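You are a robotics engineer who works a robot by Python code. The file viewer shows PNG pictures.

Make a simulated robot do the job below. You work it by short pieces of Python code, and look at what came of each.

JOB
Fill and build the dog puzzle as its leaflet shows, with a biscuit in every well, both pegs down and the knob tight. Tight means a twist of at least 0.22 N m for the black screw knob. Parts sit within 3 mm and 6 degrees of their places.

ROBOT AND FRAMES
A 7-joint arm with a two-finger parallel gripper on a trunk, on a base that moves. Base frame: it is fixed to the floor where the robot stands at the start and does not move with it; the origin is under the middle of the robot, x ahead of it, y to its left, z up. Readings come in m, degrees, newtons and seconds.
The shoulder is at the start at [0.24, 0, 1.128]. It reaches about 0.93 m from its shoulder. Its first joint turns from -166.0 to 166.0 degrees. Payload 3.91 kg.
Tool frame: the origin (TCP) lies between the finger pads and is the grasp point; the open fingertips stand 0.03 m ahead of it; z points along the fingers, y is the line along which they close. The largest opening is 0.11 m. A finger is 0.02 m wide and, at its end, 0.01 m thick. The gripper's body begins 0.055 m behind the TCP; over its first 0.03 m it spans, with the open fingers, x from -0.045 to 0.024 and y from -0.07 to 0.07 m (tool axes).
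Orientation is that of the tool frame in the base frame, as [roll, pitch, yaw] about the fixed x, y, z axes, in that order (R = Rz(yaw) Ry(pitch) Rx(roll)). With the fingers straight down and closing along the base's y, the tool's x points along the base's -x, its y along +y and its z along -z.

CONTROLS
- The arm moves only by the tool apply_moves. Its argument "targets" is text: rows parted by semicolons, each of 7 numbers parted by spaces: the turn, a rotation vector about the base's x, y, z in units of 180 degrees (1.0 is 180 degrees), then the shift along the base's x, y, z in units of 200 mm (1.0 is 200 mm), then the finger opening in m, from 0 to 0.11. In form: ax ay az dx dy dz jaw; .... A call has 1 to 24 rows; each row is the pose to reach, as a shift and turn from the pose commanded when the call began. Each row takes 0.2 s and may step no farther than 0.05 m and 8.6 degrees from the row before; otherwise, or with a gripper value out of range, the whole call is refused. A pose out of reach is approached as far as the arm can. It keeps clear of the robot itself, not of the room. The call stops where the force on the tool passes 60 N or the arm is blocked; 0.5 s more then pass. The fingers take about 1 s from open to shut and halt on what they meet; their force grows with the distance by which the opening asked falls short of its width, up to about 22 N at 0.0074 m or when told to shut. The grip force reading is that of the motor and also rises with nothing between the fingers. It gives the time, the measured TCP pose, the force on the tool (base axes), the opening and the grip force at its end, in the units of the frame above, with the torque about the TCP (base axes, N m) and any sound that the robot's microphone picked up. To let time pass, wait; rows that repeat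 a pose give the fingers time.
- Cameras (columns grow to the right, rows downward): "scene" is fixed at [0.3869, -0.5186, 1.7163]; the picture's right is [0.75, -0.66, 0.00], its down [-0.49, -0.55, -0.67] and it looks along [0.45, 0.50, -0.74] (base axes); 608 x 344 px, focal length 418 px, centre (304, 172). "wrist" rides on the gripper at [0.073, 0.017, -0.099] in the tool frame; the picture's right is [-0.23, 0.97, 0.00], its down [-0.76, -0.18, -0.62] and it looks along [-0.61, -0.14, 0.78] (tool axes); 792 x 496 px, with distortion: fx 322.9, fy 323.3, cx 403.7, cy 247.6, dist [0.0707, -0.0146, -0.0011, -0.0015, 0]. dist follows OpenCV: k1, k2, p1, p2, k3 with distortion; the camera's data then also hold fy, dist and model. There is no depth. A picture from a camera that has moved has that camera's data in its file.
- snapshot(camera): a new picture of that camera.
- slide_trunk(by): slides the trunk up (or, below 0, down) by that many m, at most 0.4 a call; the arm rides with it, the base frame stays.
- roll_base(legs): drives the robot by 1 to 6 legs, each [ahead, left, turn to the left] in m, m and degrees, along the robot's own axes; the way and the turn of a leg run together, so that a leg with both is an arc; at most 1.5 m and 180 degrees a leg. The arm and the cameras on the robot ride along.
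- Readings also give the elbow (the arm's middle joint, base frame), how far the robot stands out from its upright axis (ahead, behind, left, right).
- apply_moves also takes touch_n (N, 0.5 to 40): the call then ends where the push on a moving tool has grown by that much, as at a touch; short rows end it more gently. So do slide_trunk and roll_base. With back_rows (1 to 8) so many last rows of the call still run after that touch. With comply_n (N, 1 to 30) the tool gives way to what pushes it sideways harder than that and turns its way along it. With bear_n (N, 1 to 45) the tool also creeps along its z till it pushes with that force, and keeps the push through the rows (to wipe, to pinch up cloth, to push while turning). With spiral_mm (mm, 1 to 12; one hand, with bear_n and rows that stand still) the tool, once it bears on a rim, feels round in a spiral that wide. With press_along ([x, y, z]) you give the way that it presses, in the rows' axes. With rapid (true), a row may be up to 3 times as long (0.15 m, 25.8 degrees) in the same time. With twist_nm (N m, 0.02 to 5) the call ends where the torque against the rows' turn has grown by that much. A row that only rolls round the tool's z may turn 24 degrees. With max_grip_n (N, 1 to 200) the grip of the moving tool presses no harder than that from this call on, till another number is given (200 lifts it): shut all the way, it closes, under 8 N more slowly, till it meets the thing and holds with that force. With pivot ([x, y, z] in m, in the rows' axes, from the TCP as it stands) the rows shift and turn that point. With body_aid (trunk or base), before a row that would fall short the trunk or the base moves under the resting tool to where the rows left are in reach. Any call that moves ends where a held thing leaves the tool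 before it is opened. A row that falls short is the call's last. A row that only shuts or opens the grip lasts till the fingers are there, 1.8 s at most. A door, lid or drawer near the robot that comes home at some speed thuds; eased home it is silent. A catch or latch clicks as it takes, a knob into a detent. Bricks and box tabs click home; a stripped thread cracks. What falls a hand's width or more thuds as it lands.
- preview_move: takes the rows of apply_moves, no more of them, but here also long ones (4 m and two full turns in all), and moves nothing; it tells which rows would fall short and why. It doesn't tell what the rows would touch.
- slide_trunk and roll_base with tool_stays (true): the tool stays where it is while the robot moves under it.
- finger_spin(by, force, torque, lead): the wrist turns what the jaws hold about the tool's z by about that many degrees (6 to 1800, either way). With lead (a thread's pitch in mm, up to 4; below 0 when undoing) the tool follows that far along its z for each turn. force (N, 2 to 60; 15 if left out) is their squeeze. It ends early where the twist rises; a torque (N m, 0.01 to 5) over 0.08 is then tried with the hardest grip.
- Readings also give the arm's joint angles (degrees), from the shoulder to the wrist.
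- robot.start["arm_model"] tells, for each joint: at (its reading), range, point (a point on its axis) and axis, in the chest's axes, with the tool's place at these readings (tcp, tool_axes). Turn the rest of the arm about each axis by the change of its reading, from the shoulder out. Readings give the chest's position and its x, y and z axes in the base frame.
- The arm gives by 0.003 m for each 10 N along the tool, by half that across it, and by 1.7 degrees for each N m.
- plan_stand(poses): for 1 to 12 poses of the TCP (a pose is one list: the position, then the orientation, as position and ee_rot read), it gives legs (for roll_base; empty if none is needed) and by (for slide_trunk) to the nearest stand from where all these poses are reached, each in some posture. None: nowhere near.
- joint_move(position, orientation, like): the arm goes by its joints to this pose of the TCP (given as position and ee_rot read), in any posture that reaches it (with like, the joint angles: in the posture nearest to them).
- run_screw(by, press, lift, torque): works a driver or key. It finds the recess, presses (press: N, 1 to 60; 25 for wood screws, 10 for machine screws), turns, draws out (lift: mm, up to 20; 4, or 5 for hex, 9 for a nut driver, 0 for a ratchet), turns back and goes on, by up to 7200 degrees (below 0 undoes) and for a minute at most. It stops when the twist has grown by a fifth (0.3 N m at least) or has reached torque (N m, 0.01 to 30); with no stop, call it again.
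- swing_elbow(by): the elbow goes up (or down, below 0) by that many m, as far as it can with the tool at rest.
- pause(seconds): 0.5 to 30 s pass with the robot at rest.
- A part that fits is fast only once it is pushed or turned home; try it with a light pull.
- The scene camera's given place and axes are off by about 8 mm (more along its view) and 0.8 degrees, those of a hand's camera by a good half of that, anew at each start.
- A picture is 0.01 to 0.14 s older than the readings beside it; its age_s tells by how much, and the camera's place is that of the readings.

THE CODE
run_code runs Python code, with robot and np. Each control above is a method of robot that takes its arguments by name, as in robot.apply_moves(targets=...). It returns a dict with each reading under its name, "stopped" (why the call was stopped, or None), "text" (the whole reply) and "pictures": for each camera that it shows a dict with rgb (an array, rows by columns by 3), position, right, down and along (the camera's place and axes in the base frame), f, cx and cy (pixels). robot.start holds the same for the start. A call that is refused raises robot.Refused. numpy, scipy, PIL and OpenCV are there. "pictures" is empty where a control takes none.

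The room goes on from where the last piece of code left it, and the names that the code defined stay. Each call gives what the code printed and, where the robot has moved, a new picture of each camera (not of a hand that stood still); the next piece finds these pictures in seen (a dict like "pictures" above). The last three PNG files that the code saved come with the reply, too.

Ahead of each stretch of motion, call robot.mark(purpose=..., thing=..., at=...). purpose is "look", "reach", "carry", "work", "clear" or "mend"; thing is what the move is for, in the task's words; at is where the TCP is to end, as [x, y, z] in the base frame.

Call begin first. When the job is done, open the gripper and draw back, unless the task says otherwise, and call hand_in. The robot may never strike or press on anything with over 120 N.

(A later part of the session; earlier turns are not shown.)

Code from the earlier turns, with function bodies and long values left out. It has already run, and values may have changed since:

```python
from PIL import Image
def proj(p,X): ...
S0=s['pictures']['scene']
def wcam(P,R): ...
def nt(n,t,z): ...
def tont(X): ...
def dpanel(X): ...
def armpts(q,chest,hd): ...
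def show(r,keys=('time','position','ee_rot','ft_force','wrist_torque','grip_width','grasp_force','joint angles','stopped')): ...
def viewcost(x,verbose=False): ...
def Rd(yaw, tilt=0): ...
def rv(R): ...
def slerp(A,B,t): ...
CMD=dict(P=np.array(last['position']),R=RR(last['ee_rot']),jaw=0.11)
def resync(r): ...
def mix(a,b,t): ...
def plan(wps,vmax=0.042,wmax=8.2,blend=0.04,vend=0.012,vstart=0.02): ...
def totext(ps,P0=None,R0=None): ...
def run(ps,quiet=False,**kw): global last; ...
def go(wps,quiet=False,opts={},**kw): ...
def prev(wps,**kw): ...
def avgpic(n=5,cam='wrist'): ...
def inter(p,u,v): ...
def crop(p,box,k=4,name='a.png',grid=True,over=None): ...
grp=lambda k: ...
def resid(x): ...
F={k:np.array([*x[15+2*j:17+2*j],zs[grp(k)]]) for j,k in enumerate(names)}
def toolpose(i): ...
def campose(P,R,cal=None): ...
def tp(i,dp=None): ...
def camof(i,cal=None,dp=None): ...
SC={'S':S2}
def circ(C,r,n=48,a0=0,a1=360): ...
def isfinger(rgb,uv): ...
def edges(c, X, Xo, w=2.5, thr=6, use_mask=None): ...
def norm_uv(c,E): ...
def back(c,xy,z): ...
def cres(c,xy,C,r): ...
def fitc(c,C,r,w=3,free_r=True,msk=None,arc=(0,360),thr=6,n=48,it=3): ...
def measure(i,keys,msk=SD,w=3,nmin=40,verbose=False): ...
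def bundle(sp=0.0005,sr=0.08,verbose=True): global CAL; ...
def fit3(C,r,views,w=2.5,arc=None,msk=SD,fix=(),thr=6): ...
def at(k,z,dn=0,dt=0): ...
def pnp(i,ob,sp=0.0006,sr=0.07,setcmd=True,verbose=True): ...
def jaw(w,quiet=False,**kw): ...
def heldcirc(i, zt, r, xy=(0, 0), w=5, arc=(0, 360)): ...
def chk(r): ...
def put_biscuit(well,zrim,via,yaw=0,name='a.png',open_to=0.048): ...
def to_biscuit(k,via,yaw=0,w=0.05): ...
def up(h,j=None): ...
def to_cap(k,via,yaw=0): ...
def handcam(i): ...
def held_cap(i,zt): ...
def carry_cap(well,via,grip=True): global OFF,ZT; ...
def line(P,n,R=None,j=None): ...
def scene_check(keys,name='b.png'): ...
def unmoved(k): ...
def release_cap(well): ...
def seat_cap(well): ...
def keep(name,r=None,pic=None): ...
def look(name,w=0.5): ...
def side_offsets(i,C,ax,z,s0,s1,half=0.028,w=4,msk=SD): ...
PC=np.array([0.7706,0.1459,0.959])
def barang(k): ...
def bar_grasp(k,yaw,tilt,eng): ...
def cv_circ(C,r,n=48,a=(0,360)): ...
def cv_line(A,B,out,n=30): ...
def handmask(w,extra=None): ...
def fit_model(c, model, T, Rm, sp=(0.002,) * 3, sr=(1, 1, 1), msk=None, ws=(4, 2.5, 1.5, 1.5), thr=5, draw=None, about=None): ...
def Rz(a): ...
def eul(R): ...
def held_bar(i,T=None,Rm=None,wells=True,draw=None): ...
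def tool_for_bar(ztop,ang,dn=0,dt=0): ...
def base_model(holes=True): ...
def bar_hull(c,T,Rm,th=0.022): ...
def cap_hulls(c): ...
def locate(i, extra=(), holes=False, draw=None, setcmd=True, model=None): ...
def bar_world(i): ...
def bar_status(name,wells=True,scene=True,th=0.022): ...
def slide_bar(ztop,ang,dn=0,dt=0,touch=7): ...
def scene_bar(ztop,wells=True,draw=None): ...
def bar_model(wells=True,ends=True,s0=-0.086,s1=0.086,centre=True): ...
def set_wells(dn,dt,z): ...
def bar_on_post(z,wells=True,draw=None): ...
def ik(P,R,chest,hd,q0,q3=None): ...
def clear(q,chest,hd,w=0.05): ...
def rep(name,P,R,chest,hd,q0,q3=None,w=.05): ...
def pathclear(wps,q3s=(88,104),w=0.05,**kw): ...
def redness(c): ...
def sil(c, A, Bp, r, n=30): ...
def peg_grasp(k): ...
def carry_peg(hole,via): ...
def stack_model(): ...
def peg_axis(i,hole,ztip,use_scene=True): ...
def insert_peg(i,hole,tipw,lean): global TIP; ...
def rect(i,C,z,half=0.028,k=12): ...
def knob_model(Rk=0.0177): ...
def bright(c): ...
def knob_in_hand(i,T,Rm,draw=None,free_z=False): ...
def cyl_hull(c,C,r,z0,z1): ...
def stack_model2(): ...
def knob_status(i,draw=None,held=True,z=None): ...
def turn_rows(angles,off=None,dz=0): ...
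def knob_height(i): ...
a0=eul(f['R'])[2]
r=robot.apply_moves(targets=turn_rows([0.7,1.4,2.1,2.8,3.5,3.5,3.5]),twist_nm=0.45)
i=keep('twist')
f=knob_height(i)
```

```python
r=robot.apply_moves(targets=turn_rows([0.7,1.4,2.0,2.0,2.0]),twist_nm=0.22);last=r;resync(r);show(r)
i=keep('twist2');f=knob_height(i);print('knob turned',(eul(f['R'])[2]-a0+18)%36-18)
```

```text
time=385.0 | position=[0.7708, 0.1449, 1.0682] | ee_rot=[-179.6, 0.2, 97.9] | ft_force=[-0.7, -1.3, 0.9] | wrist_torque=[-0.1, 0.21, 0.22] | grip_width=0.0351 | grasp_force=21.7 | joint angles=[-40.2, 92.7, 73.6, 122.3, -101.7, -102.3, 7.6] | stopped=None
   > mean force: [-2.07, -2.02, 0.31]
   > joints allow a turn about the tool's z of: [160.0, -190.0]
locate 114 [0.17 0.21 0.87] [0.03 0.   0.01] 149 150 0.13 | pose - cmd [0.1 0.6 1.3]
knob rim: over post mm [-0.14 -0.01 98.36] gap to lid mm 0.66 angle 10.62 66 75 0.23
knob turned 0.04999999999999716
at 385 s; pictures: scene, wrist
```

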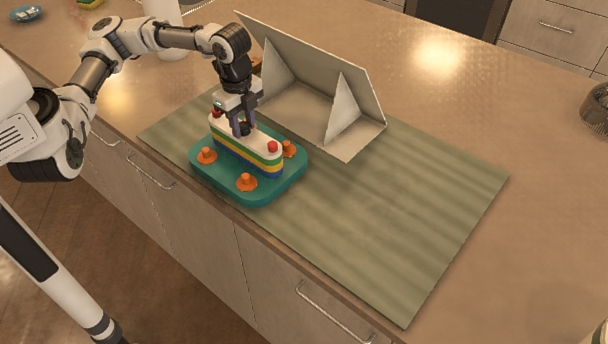

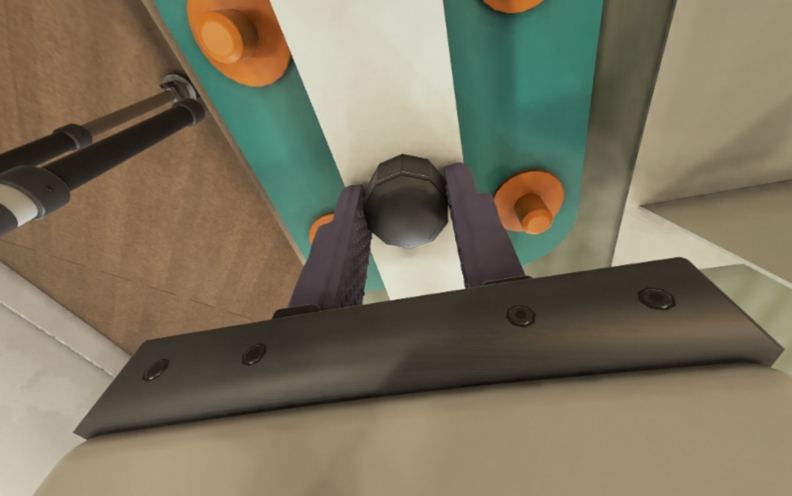

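```python
y0=last['ee_rot'][2]
r=robot.apply_moves(targets=turn_rows([1.5*k for k in range(1,11)]),twist_nm=0.18);last=r;resync(r);show(r)
i=keep('twist3');f=knob_height(i);print('hand turned',r['ee_rot'][2]-y0,'knob turned',(eul(f['R'])[2]-a0+18)%36-18)
```

```text
time=387.5 | position=[0.7706, 0.145, 1.0682] | ee_rot=[-179.8, 0.0, 87.4] | ft_force=[-0.8, 1.0, 0.3] | wrist_torque=[-0.08, -0.04, -0.21] | grip_width=0.0346 | grasp_force=20.5 | joint angles=[-41.5, 97.2, 76.2, 122.5, -103.9, -97.6, 19.1] | stopped=stopped in row 8: the torque grew by the amount asked; the commanded pose is now the measured one
   > joints allow a turn about the tool's z of: [150.0, -200.0]
   > stopped in row 8: the torque grew by the amount asked; the commanded pose is now the measured one
locate 115 [0.46 0.46 0.84] [ 0.03  0.04 -0.01] 159 159 0.11 | pose - cmd [0.1 0.5 1.3]
knob rim: over post mm [-0.01 -0.14 98.28] gap to lid mm 0.58 angle 9.19 69 72 0.25
hand turned -10.5 knob turned -1.3800000000000026
at 388 s; pictures: scene, wrist
```

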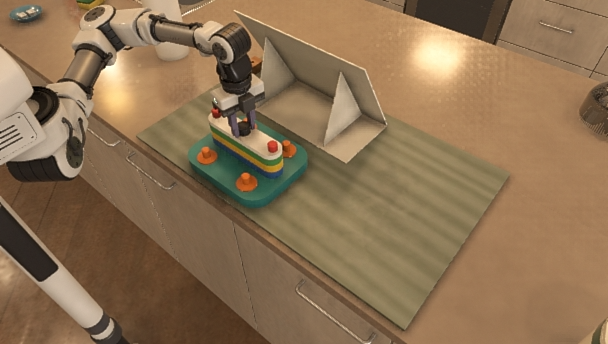

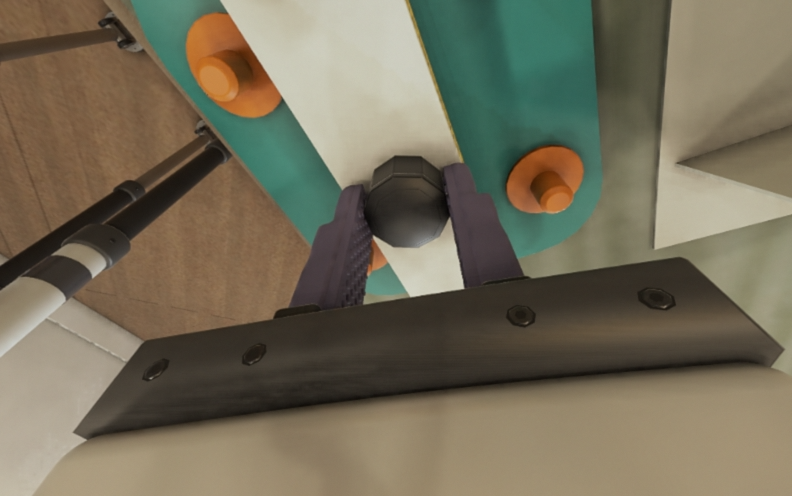

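```python
Pend=nt(0.74,0.2,1.19)
robot.mark(purpose='clear',thing='black screw knob',at=Pend.tolist())
r=jaw(0.07);i=keep('rel knob');f=knob_height(i);print('knob turned since spin',(eul(f['R'])[2]-a0+18)%36-18)
WP=[up(0.075),(Pend,Rd(-90),0.09)]
prev(WP)
r=go(WP);i=keep('final');SC['now']=avgpic(4,'scene');crop(camof('now'),(175,90,325,215),9,'a.png');
```

```text
time=388.3 | position=[0.7706, 0.145, 1.0682] | ee_rot=[-179.7, 0.1, 87.8] | ft_force=[-0.2, 0.7, 0.3] | wrist_torque=[-0.04, 0.0, 0.0] | grip_width=0.0697 | grasp_force=0.2 | joint angles=[-41.5, 97.2, 76.3, 122.5, -103.9, -97.6, 18.7] | stopped=None
   > mean force: [-0.27, 0.1, -0.07]
   > joints allow a turn about the tool's z of: [150.0, -200.0]
   nt [0.7838 0.024  1.0682] err mm [-0.1 -0.5 -1.3] deg [-0.1  -0.02  0.43] rows 1 chest z 1.1652
locate 116 [0.39 0.25 0.71] [0.04 0.02 0.06] 169 171 0.15 | pose - cmd [-0.   0.2  0.1]
knob rim: over post mm [ 0.   -0.04 98.19] gap to lid mm 0.49 angle 9.91 61 67 0.16
knob turned since spin -0.6600000000000001
9 every row is in reach
time=391.0 | position=[0.7007, 0.3131, 1.1891] | ee_rot=[-179.9, 0.3, 99.0] | ft_force=[0.3, 0.1, -0.1] | wrist_torque=[-0.04, 0.02, 0.01] | grip_width=0.0895 | grasp_force=0.1 | joint angles=[-74.3, 107.1, 59.0, 124.2, -122.6, -103.8, 31.5] | stopped=None
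   > joints allow a turn about the tool's z of: [140.0, -30.0]
   nt [0.7407 0.2009 1.1891] err mm [ 0.6  1.  -0.9] deg [-0.31  0.05  0.1 ] rows 9 chest z 1.1651
at 391 s; pictures: scene, wrist, a.png
```

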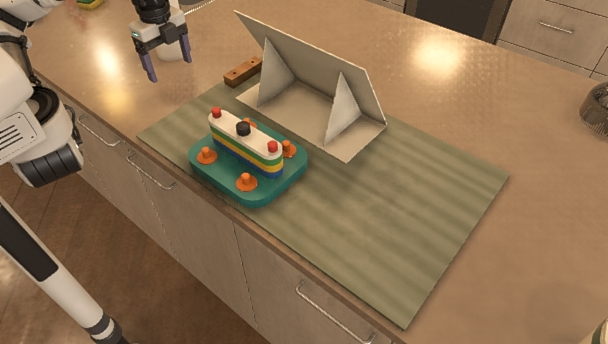

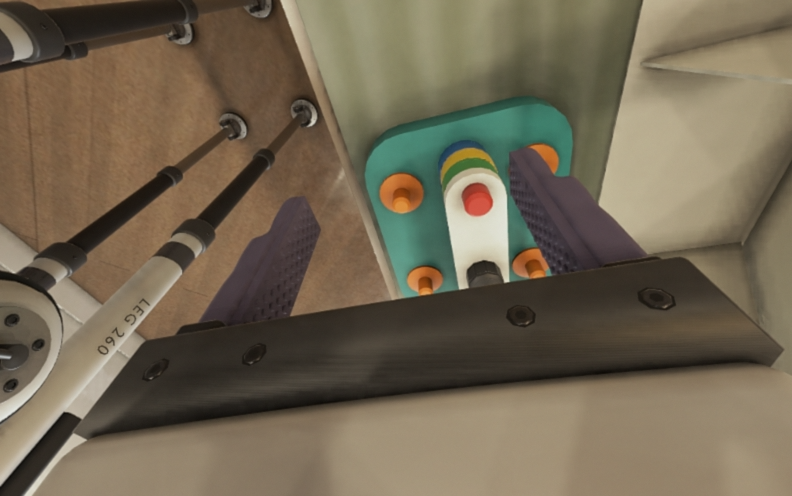

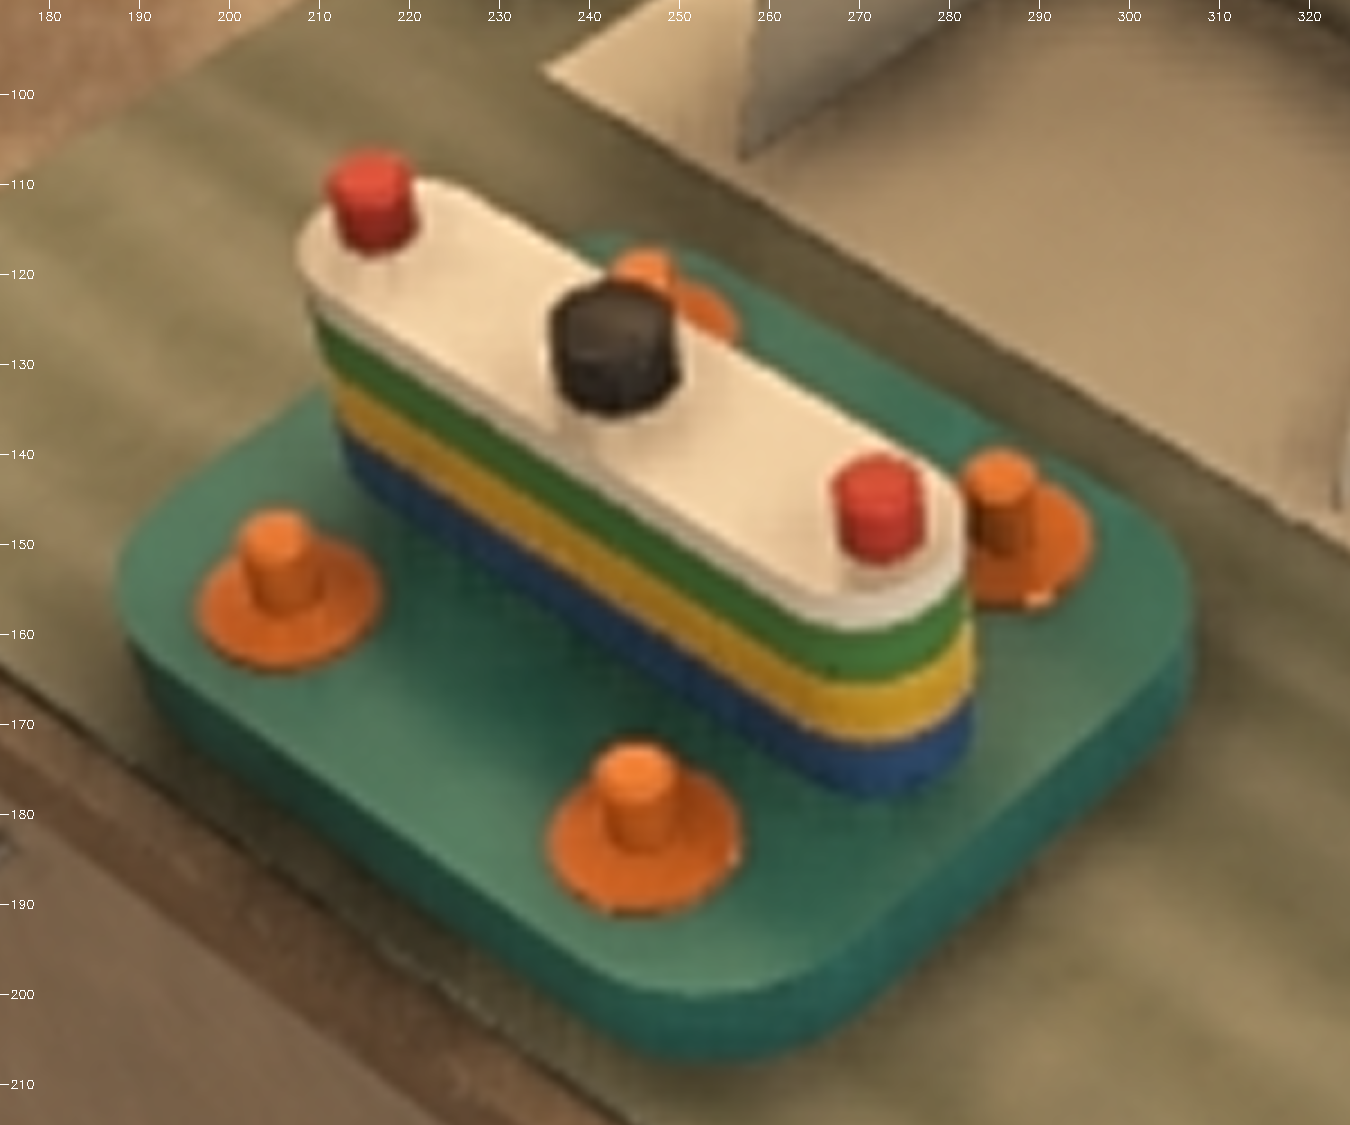

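```python
fs=scene_bar(1.037,False)
for k in('wFL','wFR','wBL','wBR'):
    for j in (108,104,114,117,110):
        c=camof(j);uv=proj(c,at(k,0.963))[0]
        if 40<uv[0]<750 and 40<uv[1]<240:
            g=fitc(c,at(k,0.9628),0.0248,3,free_r=False)
            if g and g['n']>=28: print(k,j,(tont(g['C']-F[k])*1e3).round(1)[:2],g['n']);break
c=camof(104);print('peg L top',fit3(at('lidL',1.057),0.0087,(104,117),3,msk=None,fix=(3,)))
d=np.abs(SC['now']['rgb'].astype(int)-S0['rgb'].astype(int)).sum(2)
Image.fromarray(np.vstack([np.hstack([S0['rgb'],SC['now']['rgb']]),np.hstack([np.dstack([np.clip(d*2,0,255).astype(np.uint8)]*3),np.zeros_like(S0['rgb'])])])).resize((1824,1032)).save('a.png')
```

```text
scene base [-0.04 -0.15] -0.26 230 bar [-0.18 -0.29] 89.85 168 0.13
wFL 108 [-0.5  0.6] 42
wFR 110 [0.3 0.1] 28
wBL 104 [-1.6 -0.5] 40
wBR 108 [1.4 0.4] 30
peg L top (array([0.7556, 0.2406, 1.0572, 0.0087]), 0.23, 68)
at 391 s; pictures: a.png
```

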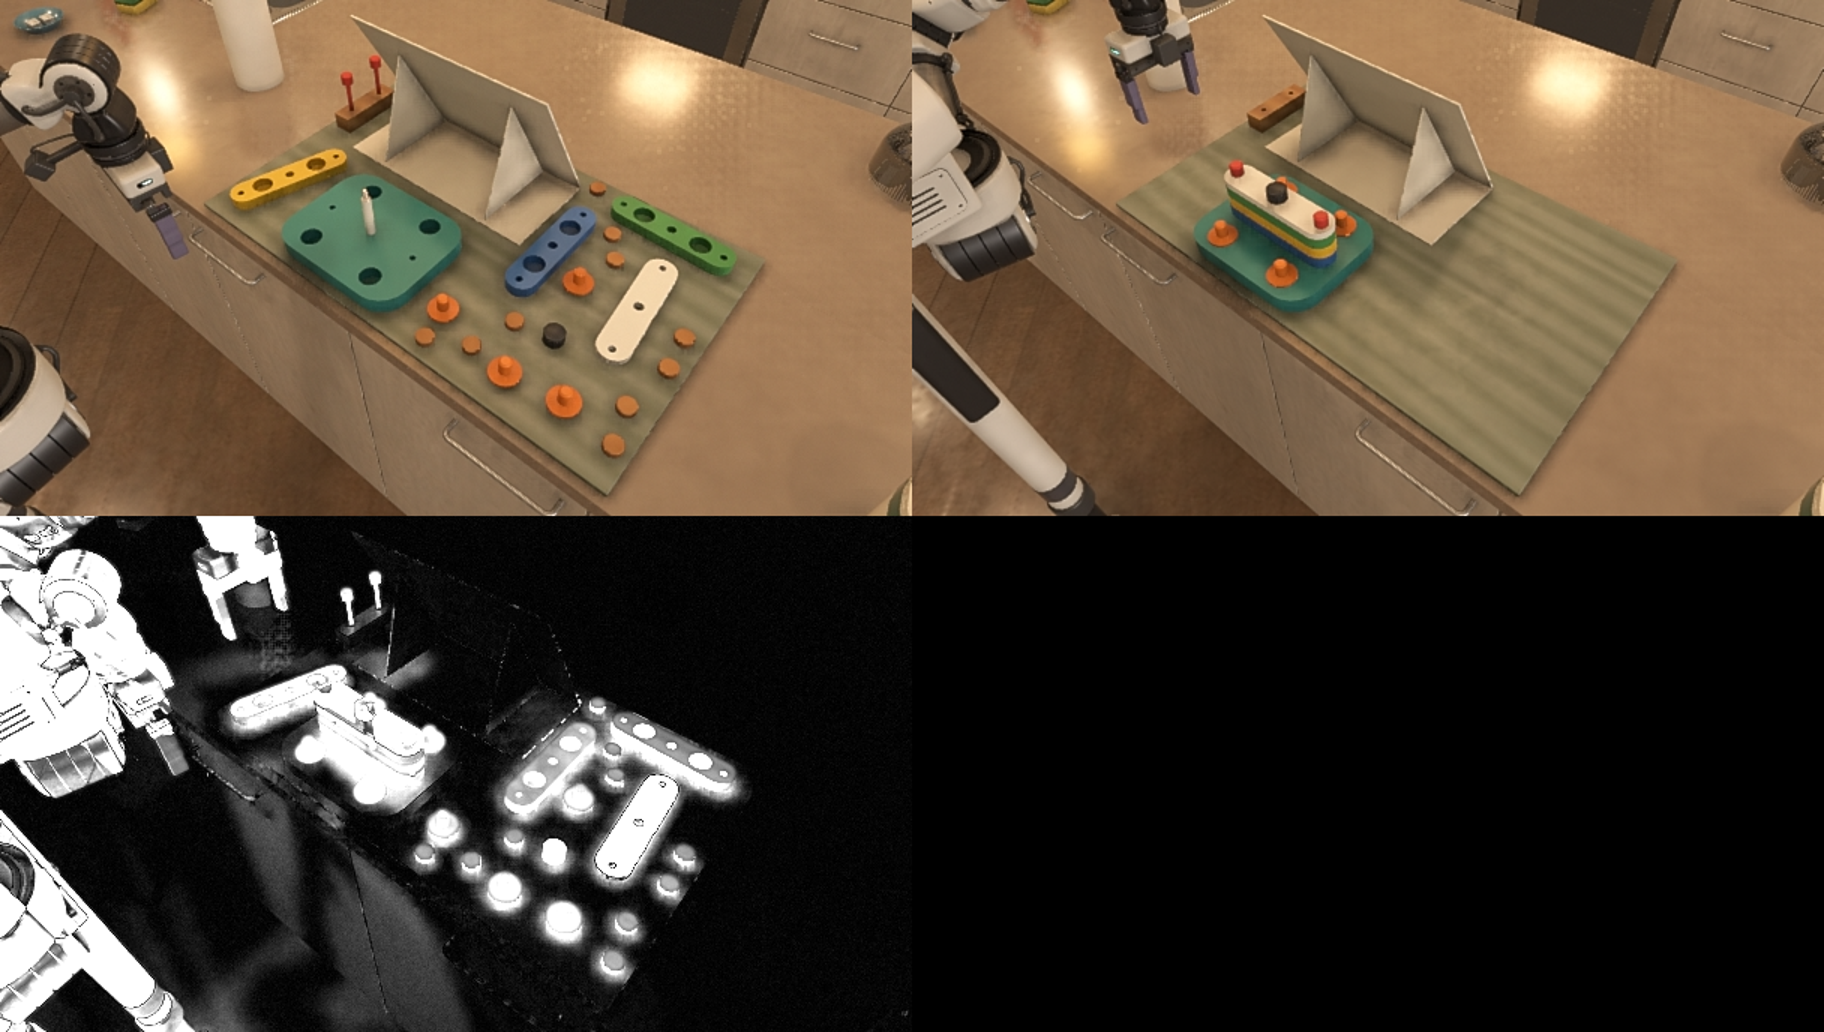

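Request:
hand_in()

```text
Handed in.
```

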